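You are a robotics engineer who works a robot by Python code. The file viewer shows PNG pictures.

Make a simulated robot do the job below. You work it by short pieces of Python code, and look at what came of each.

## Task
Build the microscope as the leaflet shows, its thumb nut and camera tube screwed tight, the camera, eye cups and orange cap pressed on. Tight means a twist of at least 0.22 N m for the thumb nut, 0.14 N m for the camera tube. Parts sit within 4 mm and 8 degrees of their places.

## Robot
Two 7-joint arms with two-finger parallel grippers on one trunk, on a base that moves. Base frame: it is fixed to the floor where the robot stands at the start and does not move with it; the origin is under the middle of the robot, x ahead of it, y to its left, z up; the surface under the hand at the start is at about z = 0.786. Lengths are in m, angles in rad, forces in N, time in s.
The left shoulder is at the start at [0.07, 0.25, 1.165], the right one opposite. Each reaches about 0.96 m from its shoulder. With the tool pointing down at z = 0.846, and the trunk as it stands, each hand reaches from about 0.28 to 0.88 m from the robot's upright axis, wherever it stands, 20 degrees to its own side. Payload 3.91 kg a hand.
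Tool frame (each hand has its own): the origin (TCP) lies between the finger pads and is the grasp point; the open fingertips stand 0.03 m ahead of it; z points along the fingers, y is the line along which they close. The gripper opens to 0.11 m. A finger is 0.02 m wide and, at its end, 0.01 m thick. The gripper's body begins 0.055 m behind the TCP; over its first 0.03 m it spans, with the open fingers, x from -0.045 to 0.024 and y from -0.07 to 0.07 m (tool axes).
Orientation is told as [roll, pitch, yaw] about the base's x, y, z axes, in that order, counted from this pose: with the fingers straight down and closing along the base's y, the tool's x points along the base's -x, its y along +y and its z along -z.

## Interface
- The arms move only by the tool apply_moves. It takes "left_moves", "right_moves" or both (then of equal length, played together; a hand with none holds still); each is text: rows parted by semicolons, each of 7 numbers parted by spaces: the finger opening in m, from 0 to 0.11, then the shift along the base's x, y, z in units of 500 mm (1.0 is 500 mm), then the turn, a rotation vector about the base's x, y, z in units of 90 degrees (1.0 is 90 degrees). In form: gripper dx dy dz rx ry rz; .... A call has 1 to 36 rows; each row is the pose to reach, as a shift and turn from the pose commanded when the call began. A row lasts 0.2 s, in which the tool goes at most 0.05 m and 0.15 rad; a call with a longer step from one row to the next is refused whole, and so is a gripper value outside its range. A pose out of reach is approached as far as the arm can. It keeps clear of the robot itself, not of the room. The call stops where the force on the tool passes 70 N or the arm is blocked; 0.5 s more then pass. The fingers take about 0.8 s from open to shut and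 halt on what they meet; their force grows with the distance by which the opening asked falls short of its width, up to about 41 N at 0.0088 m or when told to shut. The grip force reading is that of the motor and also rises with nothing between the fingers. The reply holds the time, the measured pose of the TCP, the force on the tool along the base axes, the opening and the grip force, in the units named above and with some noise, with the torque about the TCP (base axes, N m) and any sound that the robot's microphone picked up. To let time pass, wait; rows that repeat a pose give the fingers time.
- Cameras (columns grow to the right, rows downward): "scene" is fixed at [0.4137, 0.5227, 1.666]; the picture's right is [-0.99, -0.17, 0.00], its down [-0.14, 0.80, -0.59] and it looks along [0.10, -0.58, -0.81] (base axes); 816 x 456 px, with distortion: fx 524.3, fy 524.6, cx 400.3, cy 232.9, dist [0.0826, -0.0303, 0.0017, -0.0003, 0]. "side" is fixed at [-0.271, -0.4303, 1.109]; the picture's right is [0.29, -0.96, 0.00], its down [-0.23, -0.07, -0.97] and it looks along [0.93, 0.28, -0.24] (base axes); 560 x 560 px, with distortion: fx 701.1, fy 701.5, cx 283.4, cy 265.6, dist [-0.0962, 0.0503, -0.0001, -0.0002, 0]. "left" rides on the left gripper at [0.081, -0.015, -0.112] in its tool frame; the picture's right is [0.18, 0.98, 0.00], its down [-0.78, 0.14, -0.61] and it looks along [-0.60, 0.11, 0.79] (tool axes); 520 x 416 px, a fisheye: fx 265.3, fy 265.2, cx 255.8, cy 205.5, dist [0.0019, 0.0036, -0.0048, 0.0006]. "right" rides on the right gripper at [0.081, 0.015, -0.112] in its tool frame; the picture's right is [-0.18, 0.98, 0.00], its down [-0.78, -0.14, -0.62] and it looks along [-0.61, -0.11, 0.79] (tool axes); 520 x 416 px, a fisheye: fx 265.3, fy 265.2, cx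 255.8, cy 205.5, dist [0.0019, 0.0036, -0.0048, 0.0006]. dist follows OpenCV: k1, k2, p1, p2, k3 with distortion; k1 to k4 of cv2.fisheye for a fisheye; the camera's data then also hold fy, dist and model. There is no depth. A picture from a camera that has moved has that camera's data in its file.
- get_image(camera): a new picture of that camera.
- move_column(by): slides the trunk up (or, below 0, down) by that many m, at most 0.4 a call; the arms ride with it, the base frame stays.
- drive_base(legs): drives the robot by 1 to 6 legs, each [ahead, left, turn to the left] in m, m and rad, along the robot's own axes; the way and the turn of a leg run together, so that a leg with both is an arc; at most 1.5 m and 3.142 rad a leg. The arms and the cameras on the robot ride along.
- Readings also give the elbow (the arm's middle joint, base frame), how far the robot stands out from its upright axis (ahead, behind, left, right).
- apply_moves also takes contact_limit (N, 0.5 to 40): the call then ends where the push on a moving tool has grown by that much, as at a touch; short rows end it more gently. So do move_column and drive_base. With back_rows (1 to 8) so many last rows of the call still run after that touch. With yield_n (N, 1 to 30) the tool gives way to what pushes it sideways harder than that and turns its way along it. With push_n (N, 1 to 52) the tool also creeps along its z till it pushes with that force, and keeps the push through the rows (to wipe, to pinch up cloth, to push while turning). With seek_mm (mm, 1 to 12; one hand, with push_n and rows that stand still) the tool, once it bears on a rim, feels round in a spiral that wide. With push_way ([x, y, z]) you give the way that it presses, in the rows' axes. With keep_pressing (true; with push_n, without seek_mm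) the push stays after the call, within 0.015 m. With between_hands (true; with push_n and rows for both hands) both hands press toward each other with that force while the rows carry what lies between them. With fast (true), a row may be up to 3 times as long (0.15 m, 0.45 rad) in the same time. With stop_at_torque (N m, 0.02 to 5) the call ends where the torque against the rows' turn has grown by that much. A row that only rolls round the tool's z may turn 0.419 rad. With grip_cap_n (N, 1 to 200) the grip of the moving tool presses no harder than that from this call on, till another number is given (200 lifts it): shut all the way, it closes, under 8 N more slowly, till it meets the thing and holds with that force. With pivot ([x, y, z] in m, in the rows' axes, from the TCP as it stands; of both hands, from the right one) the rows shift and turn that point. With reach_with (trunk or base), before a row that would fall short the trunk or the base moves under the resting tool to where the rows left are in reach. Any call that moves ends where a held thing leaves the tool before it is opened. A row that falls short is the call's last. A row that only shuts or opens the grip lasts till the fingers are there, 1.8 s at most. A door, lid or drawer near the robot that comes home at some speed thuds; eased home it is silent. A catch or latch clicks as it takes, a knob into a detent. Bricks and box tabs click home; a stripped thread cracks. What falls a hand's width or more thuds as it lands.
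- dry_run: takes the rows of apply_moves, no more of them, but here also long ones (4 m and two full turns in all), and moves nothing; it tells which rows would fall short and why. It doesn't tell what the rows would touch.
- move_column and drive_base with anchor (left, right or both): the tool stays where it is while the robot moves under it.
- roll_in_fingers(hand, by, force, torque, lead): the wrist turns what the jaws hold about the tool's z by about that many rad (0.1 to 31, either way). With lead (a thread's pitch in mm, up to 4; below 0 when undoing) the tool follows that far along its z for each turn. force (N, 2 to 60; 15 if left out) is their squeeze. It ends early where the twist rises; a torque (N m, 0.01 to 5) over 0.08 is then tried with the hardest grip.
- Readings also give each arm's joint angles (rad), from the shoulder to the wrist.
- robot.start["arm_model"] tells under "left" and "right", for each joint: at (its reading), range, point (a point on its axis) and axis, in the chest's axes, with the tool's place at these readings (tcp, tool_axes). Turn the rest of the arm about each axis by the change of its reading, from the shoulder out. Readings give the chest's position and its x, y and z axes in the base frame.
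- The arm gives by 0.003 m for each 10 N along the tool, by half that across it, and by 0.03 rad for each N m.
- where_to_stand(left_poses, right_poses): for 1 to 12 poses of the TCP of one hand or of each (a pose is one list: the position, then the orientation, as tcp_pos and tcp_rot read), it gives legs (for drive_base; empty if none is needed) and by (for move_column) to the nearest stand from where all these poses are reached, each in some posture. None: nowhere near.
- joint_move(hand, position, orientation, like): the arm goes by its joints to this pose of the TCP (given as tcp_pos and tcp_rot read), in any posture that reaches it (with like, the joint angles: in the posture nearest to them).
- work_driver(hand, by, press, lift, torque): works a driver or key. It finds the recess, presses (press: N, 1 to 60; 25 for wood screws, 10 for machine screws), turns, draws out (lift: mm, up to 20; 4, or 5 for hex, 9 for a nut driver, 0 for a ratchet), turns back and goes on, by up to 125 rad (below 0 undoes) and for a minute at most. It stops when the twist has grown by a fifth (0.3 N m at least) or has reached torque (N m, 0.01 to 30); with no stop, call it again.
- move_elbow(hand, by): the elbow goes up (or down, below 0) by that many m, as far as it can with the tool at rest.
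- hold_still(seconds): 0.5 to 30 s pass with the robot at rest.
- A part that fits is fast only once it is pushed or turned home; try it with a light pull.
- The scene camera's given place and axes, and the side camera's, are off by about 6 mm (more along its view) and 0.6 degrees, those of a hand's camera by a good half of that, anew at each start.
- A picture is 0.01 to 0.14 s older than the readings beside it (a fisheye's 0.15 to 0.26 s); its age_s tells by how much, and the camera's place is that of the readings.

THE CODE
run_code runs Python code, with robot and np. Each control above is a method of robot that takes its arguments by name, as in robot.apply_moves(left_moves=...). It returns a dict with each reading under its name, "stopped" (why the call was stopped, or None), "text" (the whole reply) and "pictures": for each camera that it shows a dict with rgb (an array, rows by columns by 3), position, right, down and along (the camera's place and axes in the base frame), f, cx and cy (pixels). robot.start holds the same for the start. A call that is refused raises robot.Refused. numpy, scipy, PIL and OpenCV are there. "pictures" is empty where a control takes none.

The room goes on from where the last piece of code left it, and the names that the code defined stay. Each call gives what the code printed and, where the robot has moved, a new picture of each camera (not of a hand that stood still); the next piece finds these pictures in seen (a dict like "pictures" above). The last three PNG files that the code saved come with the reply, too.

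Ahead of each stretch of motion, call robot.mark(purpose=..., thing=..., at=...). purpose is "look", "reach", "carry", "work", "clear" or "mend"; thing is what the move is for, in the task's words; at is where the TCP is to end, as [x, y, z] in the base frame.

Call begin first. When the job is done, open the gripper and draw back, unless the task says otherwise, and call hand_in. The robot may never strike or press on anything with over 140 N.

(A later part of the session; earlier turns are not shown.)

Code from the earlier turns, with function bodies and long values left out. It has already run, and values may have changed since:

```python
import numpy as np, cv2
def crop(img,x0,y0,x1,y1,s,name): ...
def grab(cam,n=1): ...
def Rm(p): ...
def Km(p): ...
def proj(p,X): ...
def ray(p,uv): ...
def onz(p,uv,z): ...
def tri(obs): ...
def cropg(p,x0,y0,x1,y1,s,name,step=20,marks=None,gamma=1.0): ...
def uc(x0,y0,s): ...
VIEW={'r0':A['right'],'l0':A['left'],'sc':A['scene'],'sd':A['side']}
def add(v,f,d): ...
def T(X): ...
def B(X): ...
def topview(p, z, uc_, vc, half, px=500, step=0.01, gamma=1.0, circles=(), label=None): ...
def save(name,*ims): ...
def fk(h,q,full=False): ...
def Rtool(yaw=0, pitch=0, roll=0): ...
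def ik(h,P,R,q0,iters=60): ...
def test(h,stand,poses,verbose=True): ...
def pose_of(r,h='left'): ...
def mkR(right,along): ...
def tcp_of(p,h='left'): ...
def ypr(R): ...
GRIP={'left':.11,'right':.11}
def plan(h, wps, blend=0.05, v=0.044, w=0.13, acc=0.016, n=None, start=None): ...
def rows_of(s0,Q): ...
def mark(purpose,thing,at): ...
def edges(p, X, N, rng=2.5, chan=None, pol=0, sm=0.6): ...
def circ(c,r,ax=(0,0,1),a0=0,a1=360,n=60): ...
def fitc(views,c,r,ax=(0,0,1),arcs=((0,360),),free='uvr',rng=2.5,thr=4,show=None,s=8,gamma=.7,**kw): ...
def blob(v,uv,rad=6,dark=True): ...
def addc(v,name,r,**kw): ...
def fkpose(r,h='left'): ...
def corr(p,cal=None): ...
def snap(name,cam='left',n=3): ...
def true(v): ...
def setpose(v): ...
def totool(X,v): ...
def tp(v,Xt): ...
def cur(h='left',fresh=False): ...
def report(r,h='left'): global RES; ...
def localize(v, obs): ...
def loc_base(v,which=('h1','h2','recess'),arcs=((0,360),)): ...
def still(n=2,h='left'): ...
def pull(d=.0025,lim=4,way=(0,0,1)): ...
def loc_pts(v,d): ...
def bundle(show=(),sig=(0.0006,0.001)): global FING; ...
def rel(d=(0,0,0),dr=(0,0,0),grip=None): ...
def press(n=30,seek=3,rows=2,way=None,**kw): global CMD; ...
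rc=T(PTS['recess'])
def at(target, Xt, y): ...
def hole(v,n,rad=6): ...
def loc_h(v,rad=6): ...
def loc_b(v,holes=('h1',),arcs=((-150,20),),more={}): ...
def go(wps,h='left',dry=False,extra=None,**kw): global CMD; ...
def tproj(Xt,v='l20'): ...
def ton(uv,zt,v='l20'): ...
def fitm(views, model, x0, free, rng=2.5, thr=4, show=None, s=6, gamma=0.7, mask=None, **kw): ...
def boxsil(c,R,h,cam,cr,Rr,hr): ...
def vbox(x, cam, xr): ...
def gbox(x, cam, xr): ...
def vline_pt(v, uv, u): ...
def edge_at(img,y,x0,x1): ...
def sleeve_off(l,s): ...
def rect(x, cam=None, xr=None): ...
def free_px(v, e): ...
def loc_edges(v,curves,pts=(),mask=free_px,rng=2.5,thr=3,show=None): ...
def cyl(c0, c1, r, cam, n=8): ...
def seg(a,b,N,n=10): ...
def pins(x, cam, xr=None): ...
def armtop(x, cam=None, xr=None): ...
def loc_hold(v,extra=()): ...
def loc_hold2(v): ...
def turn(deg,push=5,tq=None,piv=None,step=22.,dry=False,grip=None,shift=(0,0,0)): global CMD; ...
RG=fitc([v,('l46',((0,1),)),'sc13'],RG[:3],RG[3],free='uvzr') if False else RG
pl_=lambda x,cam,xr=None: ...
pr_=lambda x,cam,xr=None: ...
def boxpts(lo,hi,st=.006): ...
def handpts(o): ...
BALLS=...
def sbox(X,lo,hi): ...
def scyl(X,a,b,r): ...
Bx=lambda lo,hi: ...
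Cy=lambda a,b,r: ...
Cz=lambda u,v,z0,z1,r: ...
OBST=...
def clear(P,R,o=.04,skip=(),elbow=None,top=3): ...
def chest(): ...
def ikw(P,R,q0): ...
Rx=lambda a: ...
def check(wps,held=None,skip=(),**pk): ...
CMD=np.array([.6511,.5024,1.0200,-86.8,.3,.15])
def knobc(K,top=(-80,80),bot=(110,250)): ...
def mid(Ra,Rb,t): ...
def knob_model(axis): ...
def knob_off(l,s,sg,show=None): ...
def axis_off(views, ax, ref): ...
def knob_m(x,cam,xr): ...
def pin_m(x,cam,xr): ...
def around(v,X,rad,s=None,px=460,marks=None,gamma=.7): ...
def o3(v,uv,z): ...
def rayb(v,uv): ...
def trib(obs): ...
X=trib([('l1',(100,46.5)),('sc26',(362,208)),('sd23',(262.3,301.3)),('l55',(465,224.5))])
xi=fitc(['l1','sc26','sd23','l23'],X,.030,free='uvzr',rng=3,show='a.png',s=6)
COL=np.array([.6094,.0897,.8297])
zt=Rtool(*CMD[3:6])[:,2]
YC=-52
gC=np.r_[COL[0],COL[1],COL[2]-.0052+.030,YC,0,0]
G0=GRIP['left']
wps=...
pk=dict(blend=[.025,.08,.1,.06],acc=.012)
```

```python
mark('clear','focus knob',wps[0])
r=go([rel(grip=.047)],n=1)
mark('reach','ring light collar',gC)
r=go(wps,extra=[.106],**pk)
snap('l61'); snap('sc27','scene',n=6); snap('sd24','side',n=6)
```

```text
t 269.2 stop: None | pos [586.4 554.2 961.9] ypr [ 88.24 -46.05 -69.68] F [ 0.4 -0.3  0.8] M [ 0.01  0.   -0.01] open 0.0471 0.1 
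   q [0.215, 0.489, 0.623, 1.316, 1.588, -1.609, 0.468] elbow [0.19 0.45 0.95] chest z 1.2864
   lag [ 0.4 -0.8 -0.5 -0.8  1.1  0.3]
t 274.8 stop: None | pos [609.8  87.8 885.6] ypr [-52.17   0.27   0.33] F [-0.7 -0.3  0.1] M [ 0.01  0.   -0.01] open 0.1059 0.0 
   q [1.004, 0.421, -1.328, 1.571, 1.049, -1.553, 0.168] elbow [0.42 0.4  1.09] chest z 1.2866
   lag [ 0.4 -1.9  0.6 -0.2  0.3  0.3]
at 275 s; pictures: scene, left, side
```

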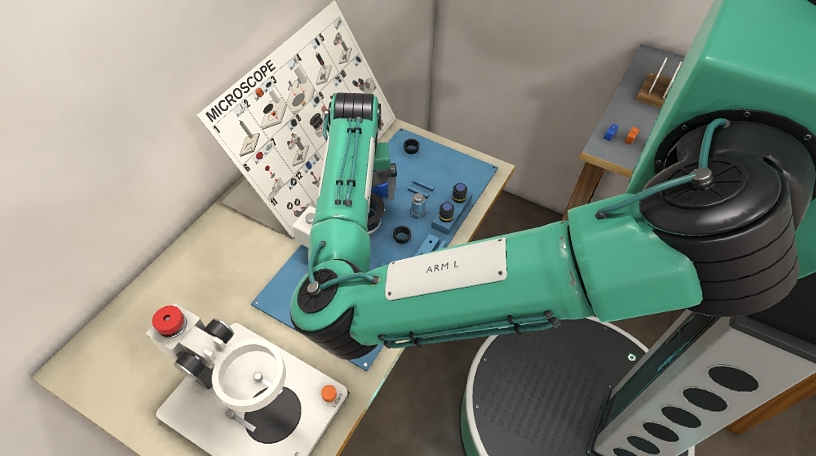

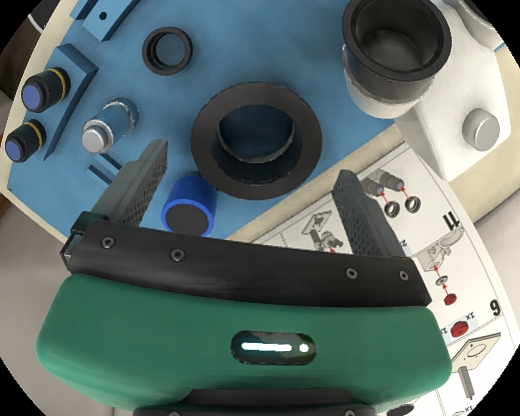

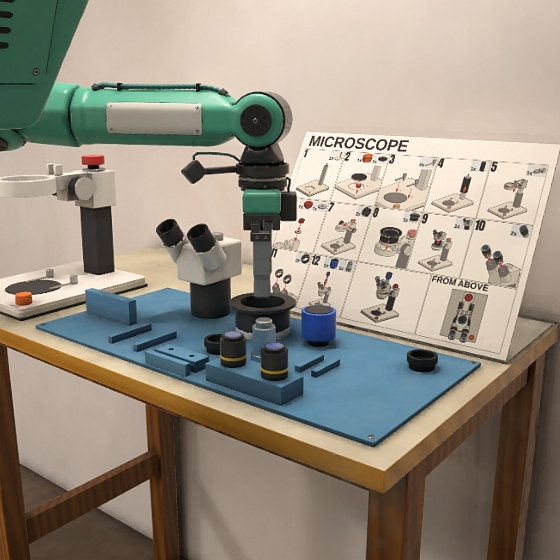

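```python
xo=fitc(['l61'],COL,.0459,free='uv',rng=3,show='a.png',s=4)
xi=fitc(['l61'],COL,.0306,free='uv',rng=3)
xo2=fitc(['l61','sd23','sc26','l1'],COL,.0459,free='uvzr',rng=2)
print('tcp',true('l61')[0], totool('l61',xo[:3]))
# ring now vs before in the scene camera
for v in ('sc22','sc26','sc27'):
    fitc([v],[.517,.5026,.978],.0384,free='uv',rng=2.5,arcs=((-130,60),),show='b.png' if v=='sc27' else None)
    fitc([v],[.517,.5026,.978],.048,free='uv',rng=2.5,arcs=((40,320),))
print(rc,RG)
```

```text
circle [610.35  89.75 829.7   45.9 ] n 70 med res 0.11
circle [609.98  89.33 829.7   30.6 ] n 50 med res 0.43
circle [610.14  89.75 829.54  45.97] n 258 med res 0.39
Traceback (most recent call last):
  File "code107", line 4, in <module>
    print('tcp',true('l61')[0], totool('l61',xo[:3]))
                                ~~~~~~^^^^^^^^^^^^^^
  File "code20", line 21, in totool
    def totool(X,v): P,R=true(v); return (np.array(X[:3])-P)@R
                         ~~~~^^^
  File "code20", line 16, in true
    p=VIEW[v]; P,R=tcp_of(p); q=corr(p); q0=_corr(p,CAL[p['cam']])
      ~~~~^^^
TypeError: unhashable type: 'numpy.ndarray'
at 275 s; pictures: a.png
```

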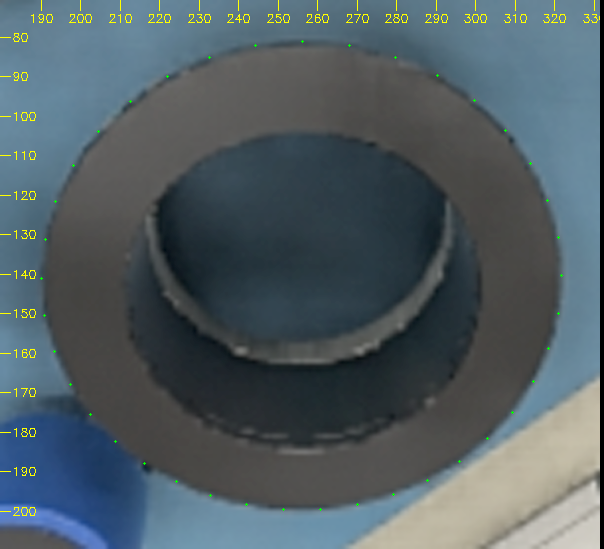

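```python
print('tcp',true('l61')[0], totool(xo[:3],'l61'))
for v in ('sc22','sc26','sc27'):
    fitc([v],[.517,.5026,.978],.0384,free='uv',rng=2.5,arcs=((-130,60),),show='b.png' if v=='sc27' else None)
    fitc([v],[.517,.5026,.978],.048,free='uv',rng=2.5,arcs=((40,320),))
print(rc,RG)
def body_m(x,cam,xr): return cyl([x[0],x[1],.795],[x[0],x[1],.818],x[2],cam,10)
fitm(['sd23','l55'],body_m,[.610,.0897,.038],[0,1,2],rng=2,show='a.png',s=7)
```

```text
tcp [0.6098 0.0878 0.8856] [0.0014 0.0013 0.0559]
circle [516.27 502.73 978.    38.4 ] n 38 med res 0.09
circle [516.92 501.32 978.    48.  ] n 43 med res 0.31
circle [516.22 501.75 978.    38.4 ] n 38 med res 0.10
circle [516.84 500.33 978.    48.  ] n 44 med res 0.28
circle [516.28 501.69 978.    38.4 ] n 38 med res 0.11
circle [517.12 500.48 978.    48.  ] n 47 med res 0.33
[0.5166 0.5025 0.7977] [0.5159 0.5023 0.9771 0.0384]
model [607.73  88.78  37.45] n 40 med res 0.20
at 275 s; pictures: b.png, a.png
```

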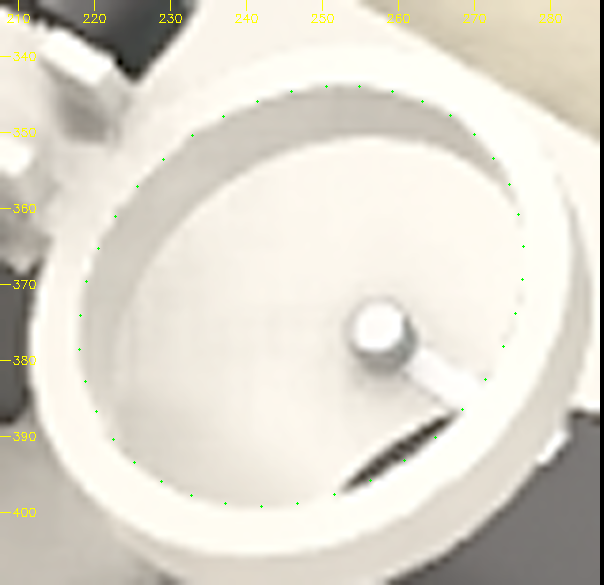

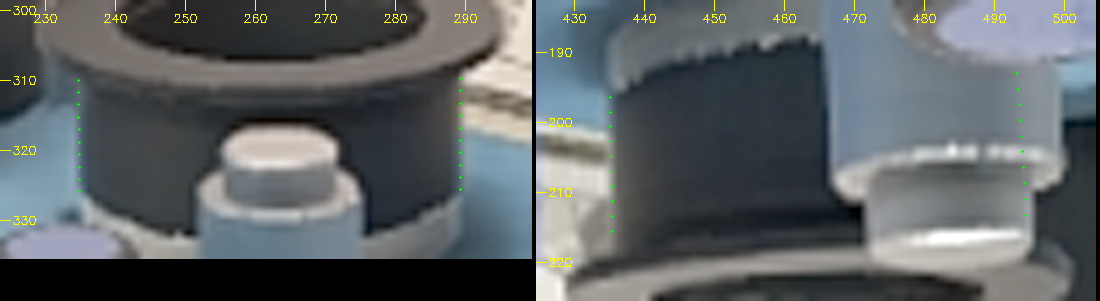

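```python
COL[:2]=[.6101,.0897]; gC[:2]=COL[:2]
r=go([np.r_[gC,.104]],extra=[0],acc=.012)
snap('l62')
xo=fitc(['l62'],COL,.0459,free='uvz',rng=3,show='a.png',s=4,arcs=((-25+YC+180-35,25+YC+180+35),(YC-50,YC+50)))
print('tcp',true('l62')[0], totool(xo[:3],'l62'))
```

```text
t 276.8 stop: None | pos [609.8  87.3 853.7] ypr [-52.16   0.25   0.3 ] F [0.9 0.1 0.6] M [ 0.03  0.02 -0.03] open 0.09 40.7 
   q [0.969, 0.405, -1.344, 1.52, 1.018, -1.504, 0.147] elbow [0.41 0.4  1.08] chest z 1.2867
   lag [-0.3 -2.4 -0.8 -0.2  0.2  0.3]
circle [608.26  89.23 829.43  45.9 ] n 42 med res 0.15
tcp [0.6098 0.0873 0.8537] [ 0.0026 -0.0002  0.0243]
at 277 s; pictures: scene, left, side, a.png
```

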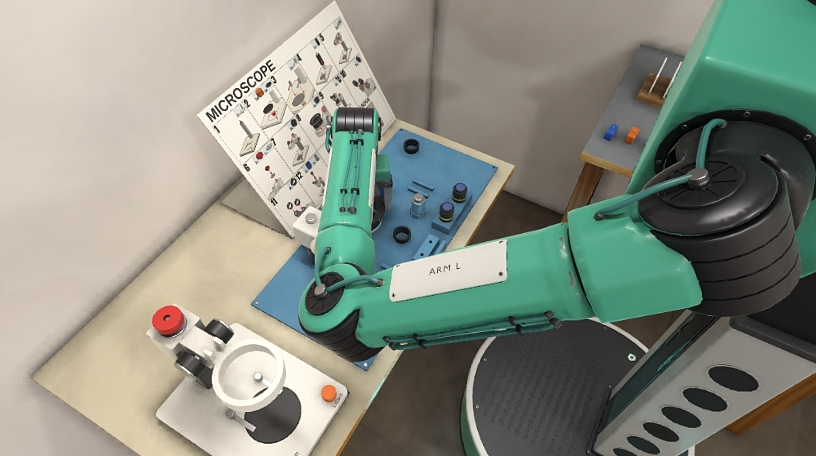

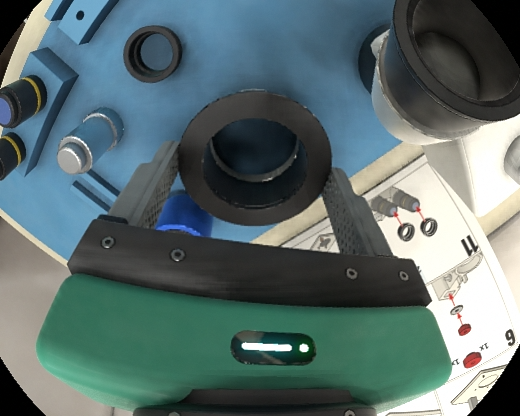

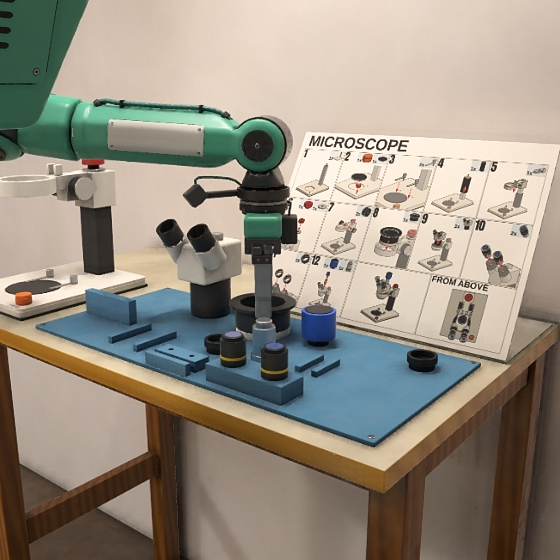

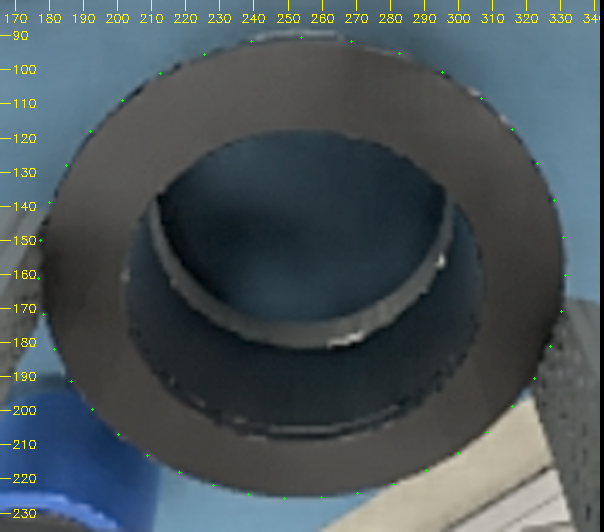

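```python
XC=np.array([.0026,-.0002,.0243]); RC=np.array([.5165,.5015,.978])
held=np.vstack([circ(XC,.046,n=24)[0],circ(XC+[0,0,.044],.0375,n=24)[0],circ(XC+[0,0,.022],.0375,n=24)[0]])
tg=at(RC+[0,0,.005],XC+[0,0,.044],[0,0,0]); print(tg)
wps=[np.r_[CMD[:2]+[-.004,-.004],.985,YC,0,0],np.r_[.52,.20,1.08,-30,0,0],np.r_[tg[:2],1.095,0,0,0],tg]
pk=dict(blend=[.05,.1,.04],acc=.011)
check(wps,held,skip=('collar',),**pk); Q=go(wps,dry=True,**pk)
```

```text
[0.5191 0.5017 1.0513 0.     0.     0.    ]
18 rows, joint margin 0.43 [(5, 'held', 'ring', 17), (6, 'held', 'arm', 16), (11, 'held', 'table', 0), (14, 'held', 'tR', 4), (23, 'held', 'cam', 0), (29, 'body', 'head', 0), (35, 'held', 'cup2', 0)] end q [ 1.8  1.4 -2.   1.9  1.6 -1.4  0.5]
18 rows; every row is in reach
at 277 s; pictures: scene, side
```

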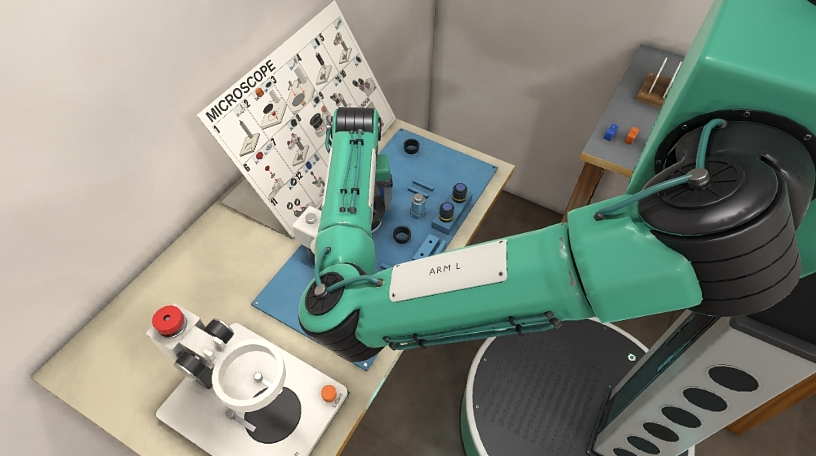

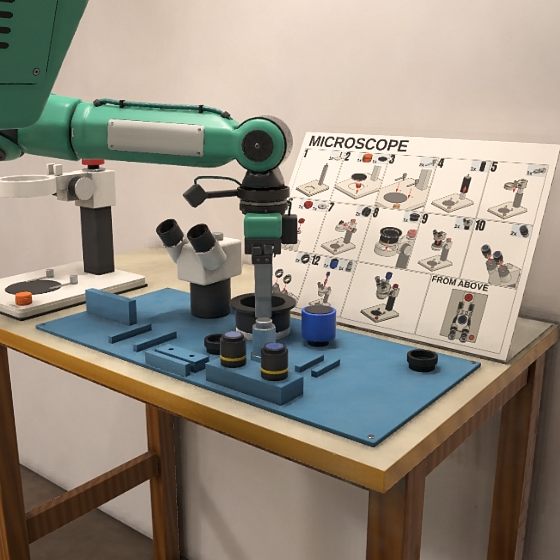

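```python
wps=[np.r_[CMD[:2]+[-.004,-.008],1.01,YC,0,0],np.r_[.52,.22,1.09,-30,0,0],np.r_[tg[:2]+[-.002,0],1.10,0,0,0],tg]
check(wps,held,skip=('collar',),**pk)
mark('carry','ring light collar',tg-np.r_[0,0,.043,0,0,0])
r=go(wps,extra=[0,0],**pk)
snap('l63'); snap('sc28','scene',n=6); snap('sd25','side',n=6)
```

```text
19 rows, joint margin 0.43 [(5, 'held', 'ring', 18), (6, 'held', 'arm', 18), (11, 'held', 'table', 0), (21, 'held', 'tR', 1), (22, 'held', 'cam', 0), (29, 'body', 'head', 0), (35, 'held', 'cup2', 0)] end q [ 1.8  1.4 -2.   1.9  1.6 -1.4  0.5]
t 281.7 stop: None | pos [ 518.4  498.9 1053.5] ypr [0.06 0.2  0.57] F [ 0.7  1.3 -0.3] M [ 0.02  0.02 -0.03] open 0.09 40.2 
   q [1.087, 1.391, -1.14, 1.897, 1.464, -1.553, 0.478] elbow [0.18 0.65 1.25] chest z 1.287
   lag [-0.7 -2.8  2.2  0.1  0.2  0.6]
at 282 s; pictures: scene, left, side
```

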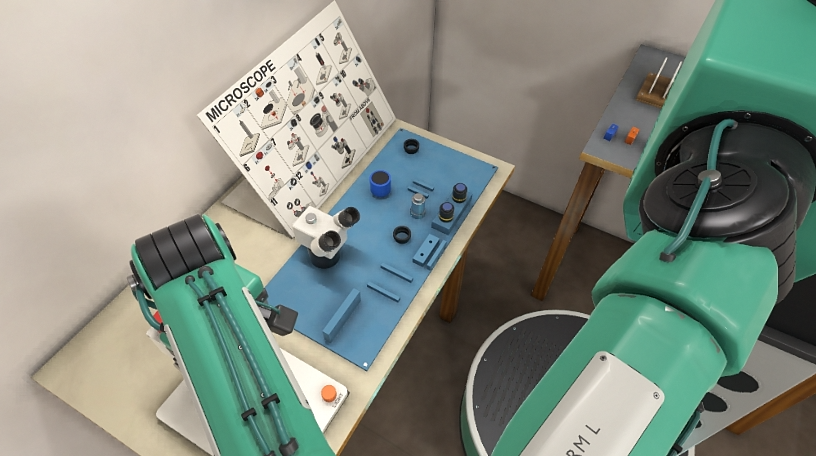

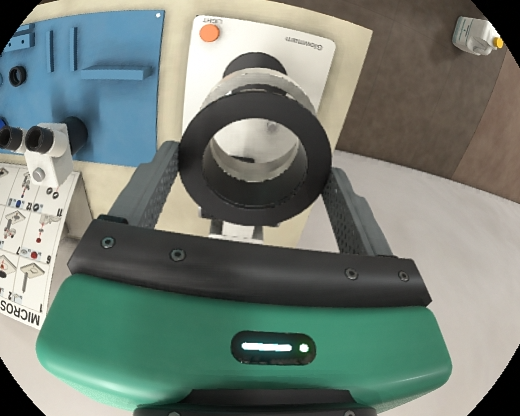

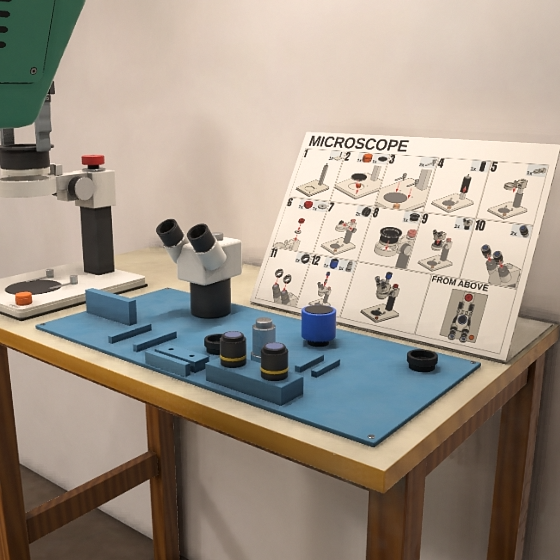

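```python
def col_curves(v,Xt,tilt=0.):
    P,R=true(v); ax=R@np.array([np.sin(tilt),0,np.cos(tilt)]); c=P+R@Xt
    return c,ax
c,ax=col_curves('l63',XC)
q=corr(VIEW['l63'])
mk=[proj(q,B(X)) for X in (circ(c,.046,ax)[0],circ(c,.0306,ax)[0],circ(c+ax*.044,.0306,ax,-90,90,30)[0],circ(c+ax*.044,.0375,ax,140,220,20)[0],circ(RC,.048,a0=110,a1=250,n=30)[0],circ(RC,.0384,a0=120,a1=240,n=30)[0])]
cropg(VIEW['l63'],170,45,340,235,6,'a.png',10,marks=mk,gamma=.8)
q=corr(VIEW['sd25']); cam=T(q['position'])
mk=[proj(q,B(X)) for X in [circ(c,.046,ax)[0],circ(c+ax*.044,.0375,ax)[0],circ(RC,.048)[0]]]
save('b.png',cropg(VIEW['sd25'],0,125,80,205,8,None,10,marks=mk,gamma=.8),cropg(VIEW['sd25'],0,125,80,205,8,None,10,gamma=.8))
```

```text
at 282 s; pictures: a.png, b.png
```

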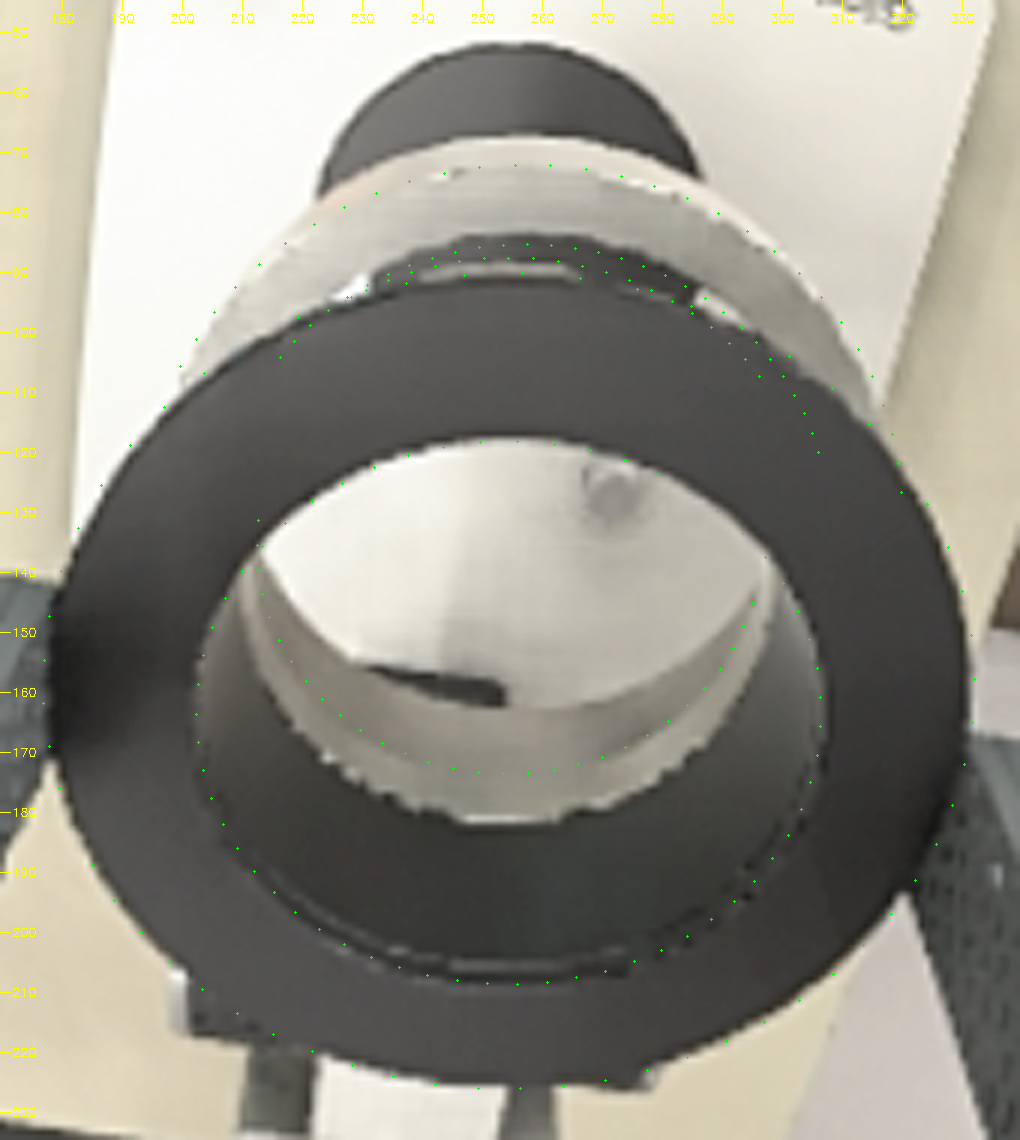

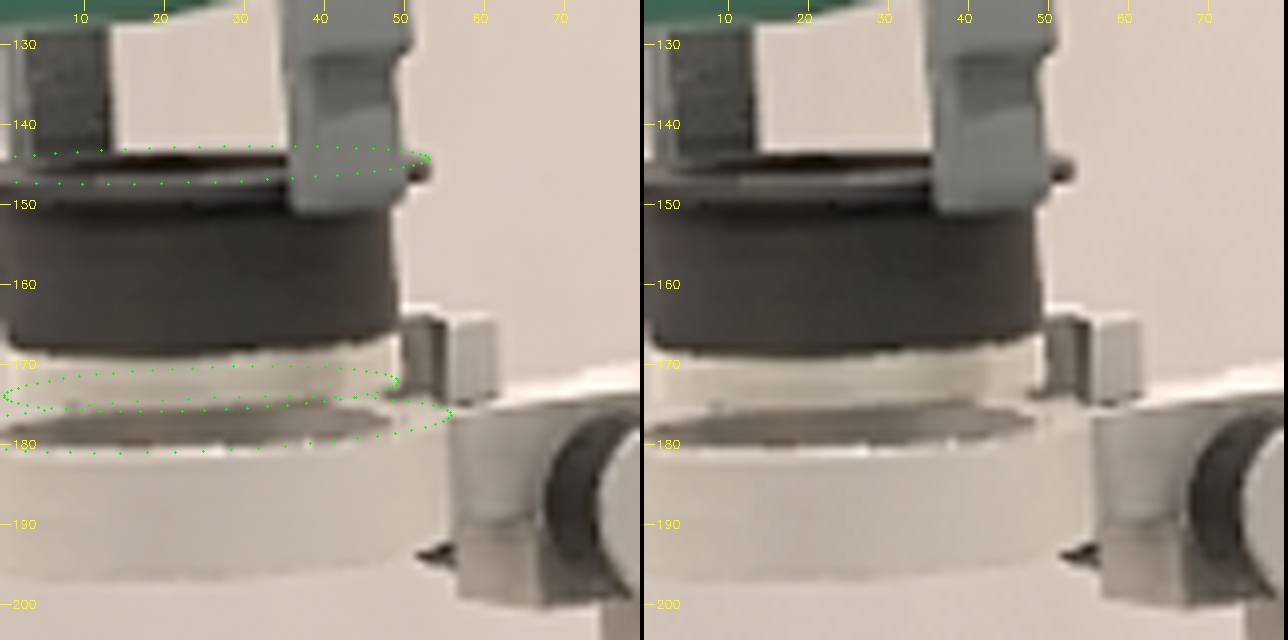

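```python
print(c,ax)
a1=fitc(['l63'],c,.0459,ax=ax,free='uv',rng=2,arcs=((125,150),(210,235),(-60,-30),(20,50)))
a2=fitc(['l63'],c,.0305,ax=ax,free='uv',rng=2,arcs=((110,250),))
a3=fitc(['l63'],c+ax*.036,.0305,ax=ax,free='uv',rng=2,arcs=((-80,80),))
b1=fitc(['l63'],RC,.0384,free='uv',rng=3,arcs=((150,215),),show='a.png',pol=1)
b2=fitc(['l63'],RC,.048,free='uv',rng=2,arcs=((108,135),(225,252)),show='b.png')
b3=fitc(['l63'],RC-[0,0,.024],.048,free='uv',rng=2,arcs=((130,230),),show='c.png')
b4=fitc(['l63'],RC-[0,0,.024],.0384,free='uv',rng=3,arcs=((-55,55),),thr=2)
b5=fitc(['l63'],rc,.0456,free='uv',rng=3,arcs=((110,250),))
print(c+ax*.044, CMD)
```

```text
[0.5159 0.4989 1.0292] [ 0.0031  0.0098 -0.9999]
circle [ 515.91  498.73 1029.2    45.9 ] n 23 med res 0.22
circle [ 515.53  498.95 1029.2    30.5 ] n 28 med res 0.10
circle [518.71 499.44 993.2   30.5 ] n 32 med res 0.21
circle [514.99 501.38 978.    38.4 ] n 12 med res 0.19
circle [517.84 501.41 978.    48.  ] n 8 med res 0.39
circle [516.72 501.25 954.    48.  ] n 19 med res 0.18
circle [515.82 501.25 954.    38.4 ] n 21 med res 0.18
circle [515.67 501.78 797.71  45.6 ] n 28 med res 0.10
[0.516  0.4993 0.9852] [0.5191 0.5017 1.0513 0.     0.     0.    ]
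at 282 s; pictures: a.png, b.png, c.png
```

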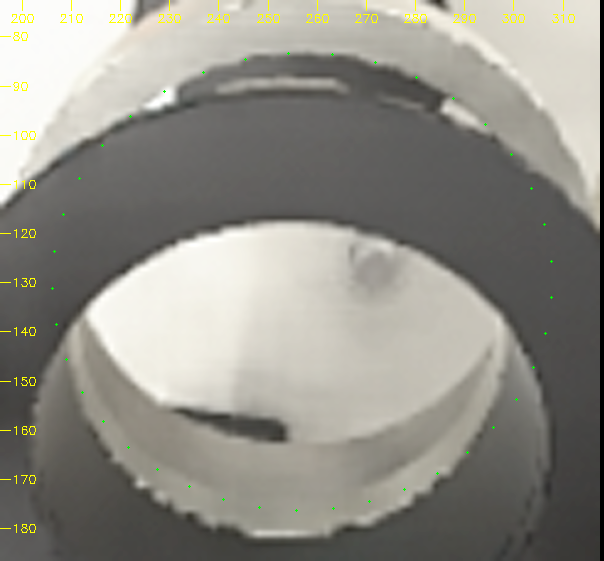

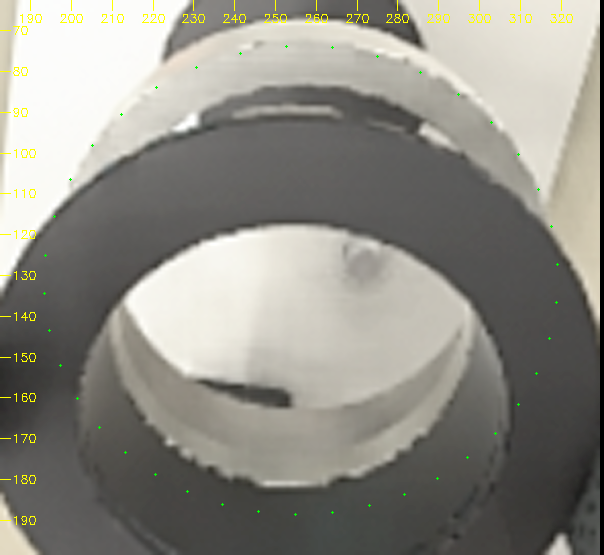

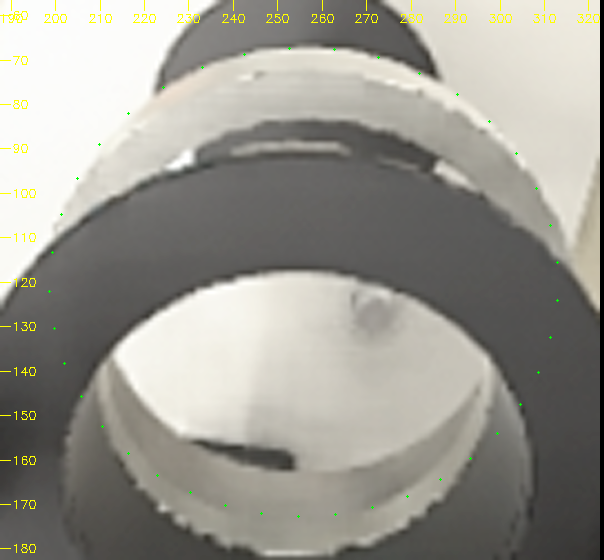

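```python
RC=np.array([.5161,.5013,.978])
r=go([rel([-.0002,.0005,-.003])],v=.004,extra=[0])
def bot(): 
    c=cur(); return c[:3]+Rtool(*c[3:6])@(XC+[0,0,.044])
print(np.round((bot()-RC)*1000,1))
snap('l64'); c,ax=col_curves('l64',XC)
a1=fitc(['l64'],c,.0459,ax=ax,free='uv',rng=2,arcs=((125,150),(210,235),(-60,-30),(20,50)))
b3=fitc(['l64'],RC-[0,0,.024],.048,free='uv',rng=2,arcs=((130,230),))
b4=fitc(['l64'],RC-[0,0,.024],.0384,free='uv',rng=3,arcs=((-55,55),),thr=2)
print(c,c+ax*.044)
```

```text
t 282.2 stop: None | pos [ 518.6  500.6 1050.3] ypr [0.05 0.13 0.58] F [ 0.3 -0.3 -0.9] M [ 0.02  0.02 -0.04] open 0.09 41.3 
   q [1.082, 1.389, -1.143, 1.892, 1.463, -1.548, 0.475] elbow [0.18 0.65 1.25] chest z 1.287
   lag [-0.3 -1.6  2.   0.   0.1  0.6]
[ 0.1 -0.2  4. ]
circle [ 516.19  500.42 1026.02   45.9 ] n 22 med res 0.20
circle [516.95 502.89 954.    48.  ] n 19 med res 0.19
circle [515.5  502.81 954.    38.4 ] n 21 med res 0.13
[0.5161 0.5006 1.026 ] [0.5162 0.5011 0.982 ]
at 282 s; pictures: scene, left, side
```

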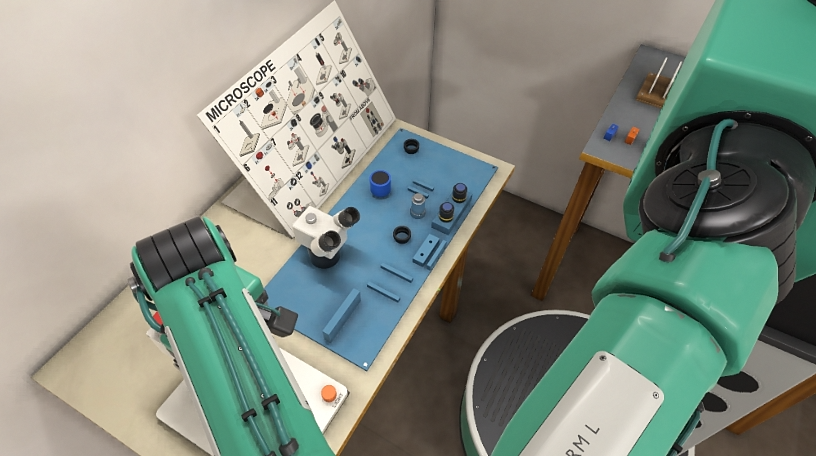

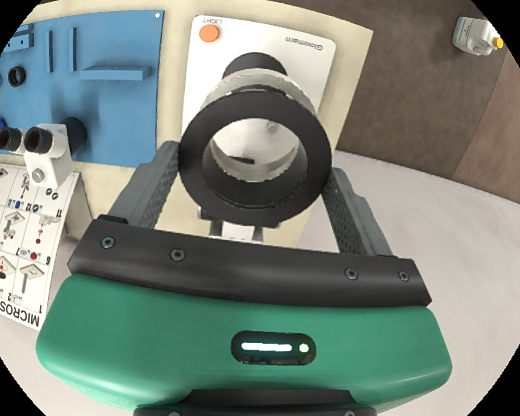

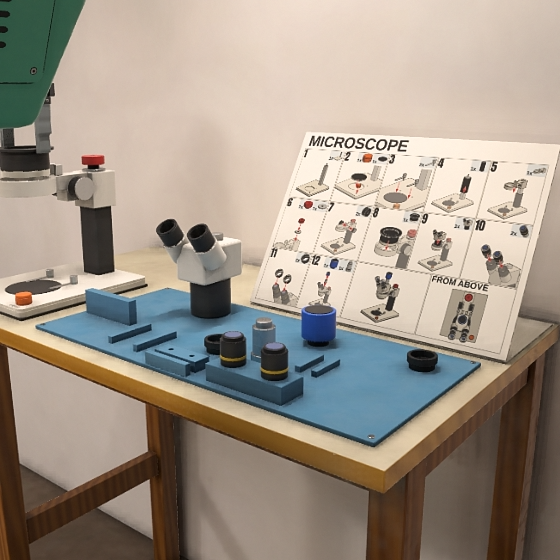

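```python
a=rel([0,.0016,-.0015]); b=a+np.r_[0,0,-.005,0,0,0,0]; c_=a+np.r_[0,.0002,-.045,0,0,0,0]
r=go([a,b,c_],v=.008,acc=.002,blend=.0005,contact_limit=6)
print(np.round((bot()-RC)*1000,1))
```

```text
t 283.9 stop: stopped in row 5 (left hand): the force on the tool changed by as much as was asked; the commanded pose now lies on the row's line, as far along as the tool got | pos [ 518.6  501.3 1035.1] ypr [0.11 0.41 0.59] F [2.6 1.7 0.1] M [ 0.   -0.15  0.02] open 0.09 41.1 
   q [1.054, 1.391, -1.15, 1.89, 1.445, -1.51, 0.473] elbow [0.17 0.65 1.25] chest z 1.2868
   > stopped in row 5 (left hand): the force on the tool changed by as much as was asked; the commanded pose now lies on the row's line, as far along as the tool got
[  0.4   0.5 -11.2]
at 284 s; pictures: scene, left, side
```

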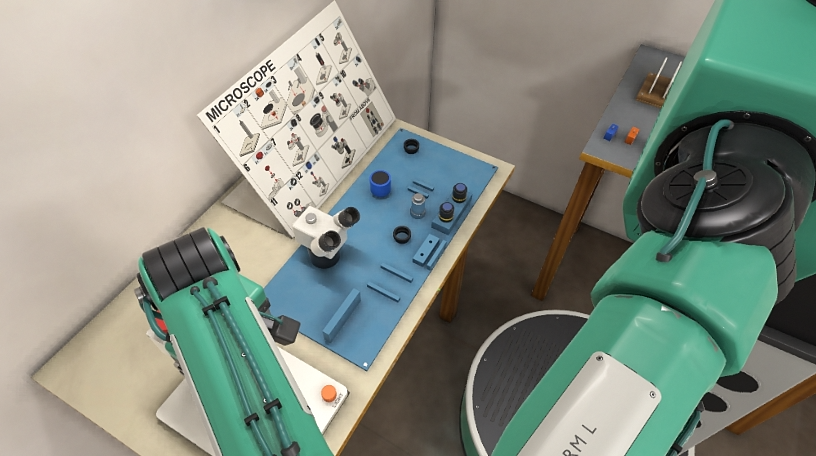

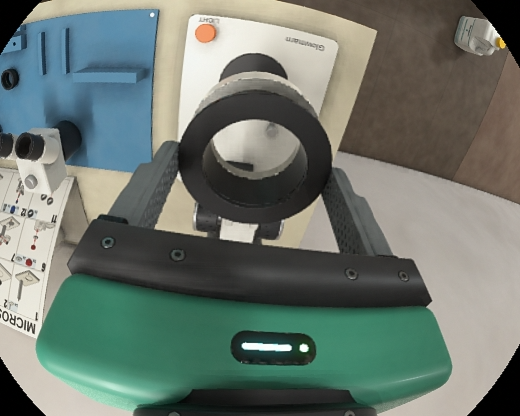

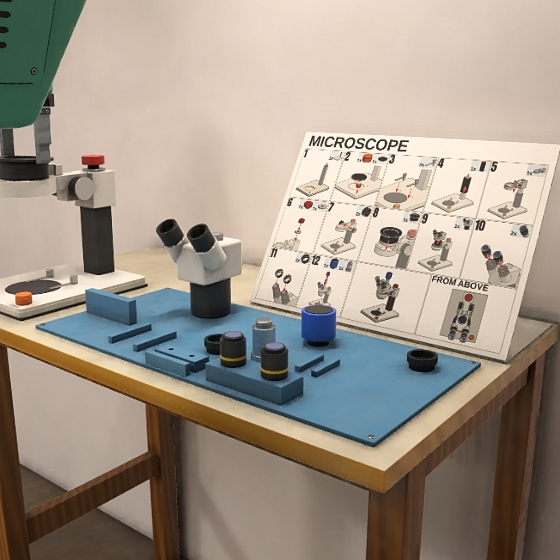

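```python
print(CMD)
a=rel([.0009,.0003,-.002]); c_=a+np.r_[.0002,0,-.031,0,0,0,0]
r=go([a,c_],v=.008,acc=.003,blend=.0005,contact_limit=7)
print(np.round((bot()-RC)*1000,1))
```

```text
[0.5189 0.5038 1.0351 0.     0.     0.    ]
t 285.1 stop: stopped in row 3 (left hand): the force on the tool changed by as much as was asked; the commanded pose now lies on the row's line, as far along as the tool got | pos [ 520.   500.7 1034.5] ypr [0.11 0.36 0.7 ] F [ 0.5  1.3 -2. ] M [ 0.04 -0.11  0.  ] open 0.09 40.8 
   q [1.051, 1.388, -1.148, 1.885, 1.442, -1.511, 0.473] elbow [0.18 0.64 1.25] chest z 1.2869
   > stopped in row 3 (left hand): the force on the tool changed by as much as was asked; the commanded pose now lies on the row's line, as far along as the tool got
[  1.7   0.1 -11.9]
at 285 s; pictures: scene, side
```

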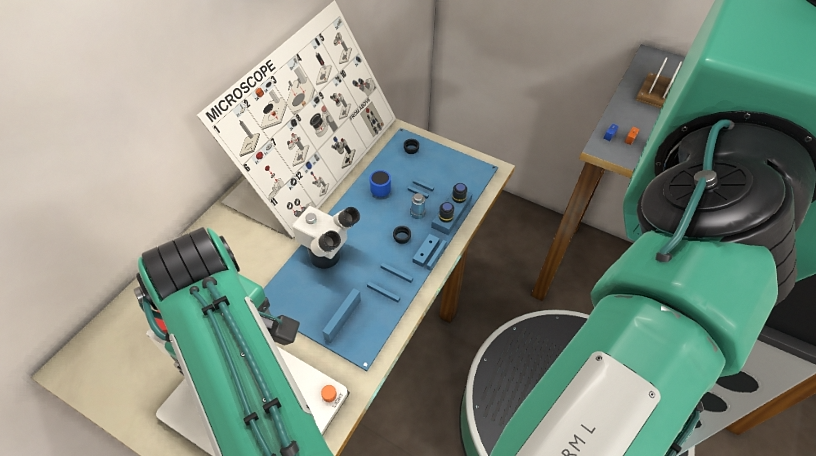

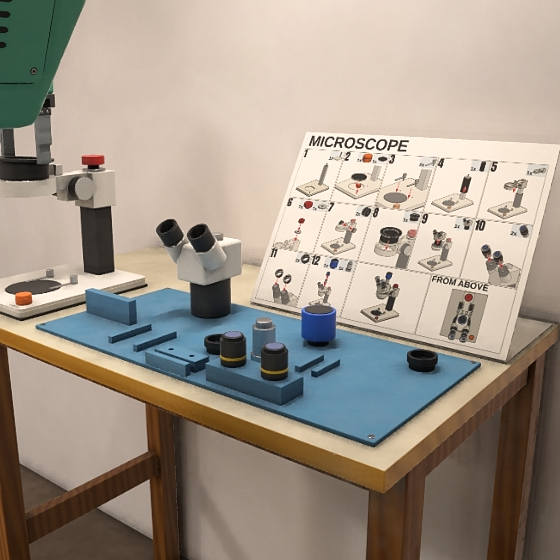

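```python
snap('l65',n=4); snap('sd26','side',n=6); print(CMD)
c,ax=col_curves('l65',XC)
q=corr(VIEW['l65'])
mk=[proj(q,B(X)) for X in (circ(c,.046,ax)[0],circ(c,.0306,ax)[0],circ(c+ax*.044,.0306,ax,-90,90,30)[0],circ(RC,.048,a0=110,a1=250,n=30)[0],circ(RC,.0384,a0=120,a1=240,n=30)[0])]
cropg(VIEW['l65'],170,45,340,245,6,'a.png',10,marks=mk,gamma=.7)
q=corr(VIEW['sd26']); cam=T(q['position'])
mk=[proj(q,B(X)) for X in [circ(c,.046,ax)[0],circ(c+ax*.044,.0375,ax)[0],circ(RC,.048)[0]]]
save('b.png',cropg(VIEW['sd26'],0,135,80,205,9,None,10,marks=mk,gamma=.7),cropg(VIEW['sd26'],0,135,80,205,9,None,10,gamma=.7))
```

```text
[0.5191 0.5039 1.0345 0.     0.     0.    ]
at 285 s; pictures: a.png, b.png
```

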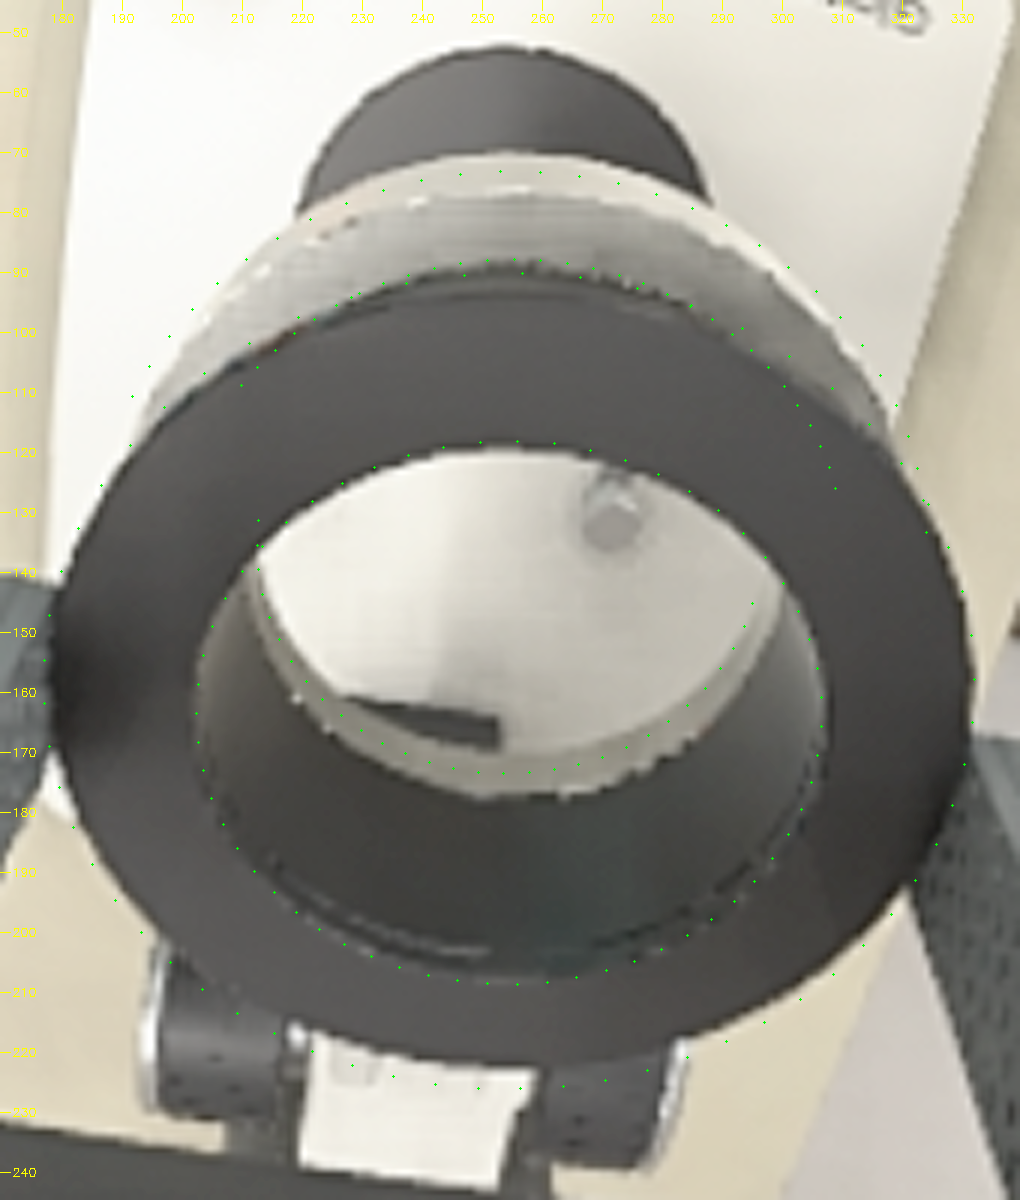

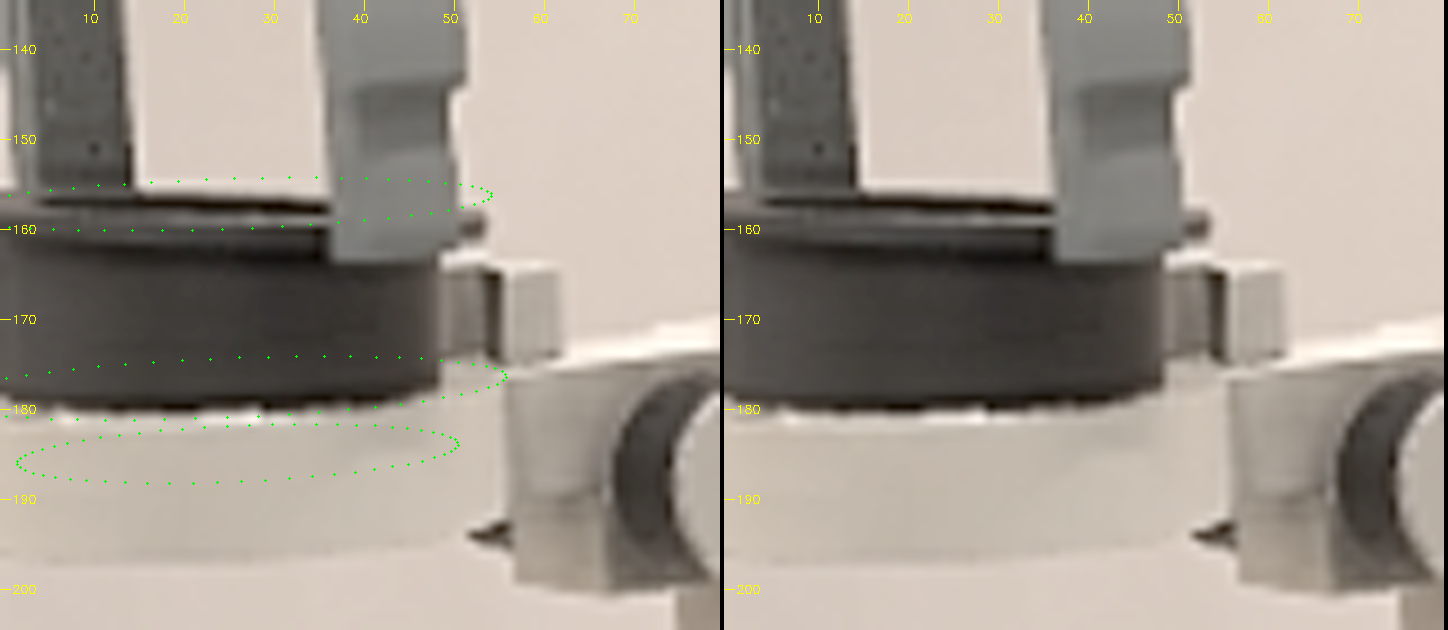

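```python
def fit_collar(v,show=None):
    P,R=true(v)
    def m(x,cam,xr):
        ax=R@np.array([np.sin(x[3]),np.sin(x[4]),np.cos(x[3])]); c=P+R@x[:3]
        return [circ(c,.0459,ax,-65,-15,10),circ(c,.0459,ax,-15,50,12),circ(c,.0459,ax,115,155,8),circ(c,.0459,ax,205,250,8),circ(c,.0305,ax,115,245,20),circ(c+ax*.0365,.0305,ax,-75,75,20)]
    return m
res={}
for v,t0 in (('l63',0),('l64',0),('l65',.07)):
    res[v]=fitm([v],fit_collar(v),np.r_[XC,t0,0],[0,1,2,3],rng=4,show='a.png' if v=='l65' else None,s=5)
    print(v,'tilt deg',np.degrees(res[v][3]))
b3=fitc(['l65'],RC-[0,0,.024],.048,free='uv',rng=3,arcs=((140,220),))
print(true('l65')[0])
```

```text
model [  2.35  -0.07  25.45 -19.55   0.  ] n 59 med res 0.21
l63 tilt deg -1.1201408668049864
model [  2.26  -0.03  24.72 -55.26   0.  ] n 62 med res 0.30
l64 tilt deg -3.1662309958416617
model [ 2.56 -0.19 24.35 65.76  0.  ] n 58 med res 0.20
l65 tilt deg 3.767491284274736
circle [518.13 501.65 954.    48.  ] n 14 med res 0.18
[0.52   0.5008 1.0345]
at 285 s; pictures: a.png
```

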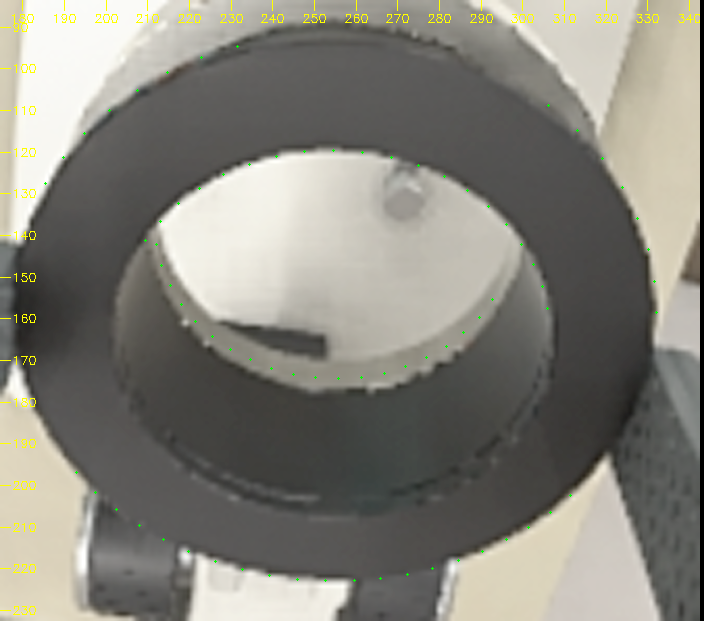

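```python
top=CMD[:3]+Rtool(*CMD[3:6])@XC
t=at(top+[-.0007,0,.0032],XC,[0,4.2,-.4])
mark('mend','ring light collar',t)
r=go([t],v=.003,w=.03,extra=[0])
snap('l66',n=4); snap('sd27','side',n=6)
def fit_collar(v,dj=.033):
    P,R=true(v)
    def m(x,cam,xr):
        ax=R@np.array([np.sin(x[3]),np.sin(x[4]),np.cos(x[3])]); c=P+R@x[:3]
        return [circ(c,.0459,ax,-65,-15,10),circ(c,.0459,ax,-15,50,12),circ(c,.0459,ax,115,155,8),circ(c,.0459,ax,205,250,8),circ(c,.0305,ax,115,245,20),circ(c+ax*x[5],.0305,ax,-75,75,20)]
    return m
x62=fitm(['l62'],fit_collar('l62'),np.r_[XC,0,0,.033],[0,1,2,5],rng=3)
for v,t0 in (('l63',0),('l65',.075),('l66',.075)):
    res[v]=fitm([v],fit_collar(v),np.r_[XC,t0,0,x62[5]],[0,1,2,3],rng=3,show='a.png' if v=='l66' else None,s=5)
    print(v,'tilt deg',np.degrees(res[v][3]))
save('b.png',cropg(VIEW['l66'],180,55,330,125,7,None,10,gamma=.7),cropg(VIEW['sd27'],0,135,80,205,7,None,10,gamma=.7))
```

```text
t 285.9 stop: None | pos [ 517.4  500.4 1036.9] ypr [0.12 4.3  0.02] F [-1.3  0.5 -1.4] M [ 0.02  0.04 -0.01] open 0.09 40.5 
   q [1.037, 1.426, -1.143, 1.925, 1.429, -1.435, 0.482] elbow [0.16 0.65 1.26] chest z 1.287
   lag [ 0.8 -3.7 -1.   0.1  0.1  0.4]
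model [ 2.76 -0.31 24.48  0.    0.   32.03] n 73 med res 0.21
model [  2.47  -0.18  25.07 -10.71   0.    32.03] n 75 med res 0.21
l63 tilt deg -0.6135846367186042
model [ 2.72 -0.12 24.05 72.24  0.   32.03] n 77 med res 0.24
l65 tilt deg 4.139126808053021
model [ 2.91 -0.1  23.62 81.55  0.   32.03] n 74 med res 0.22
l66 tilt deg 4.672671711972144
at 286 s; pictures: scene, left, side, a.png, b.png
```

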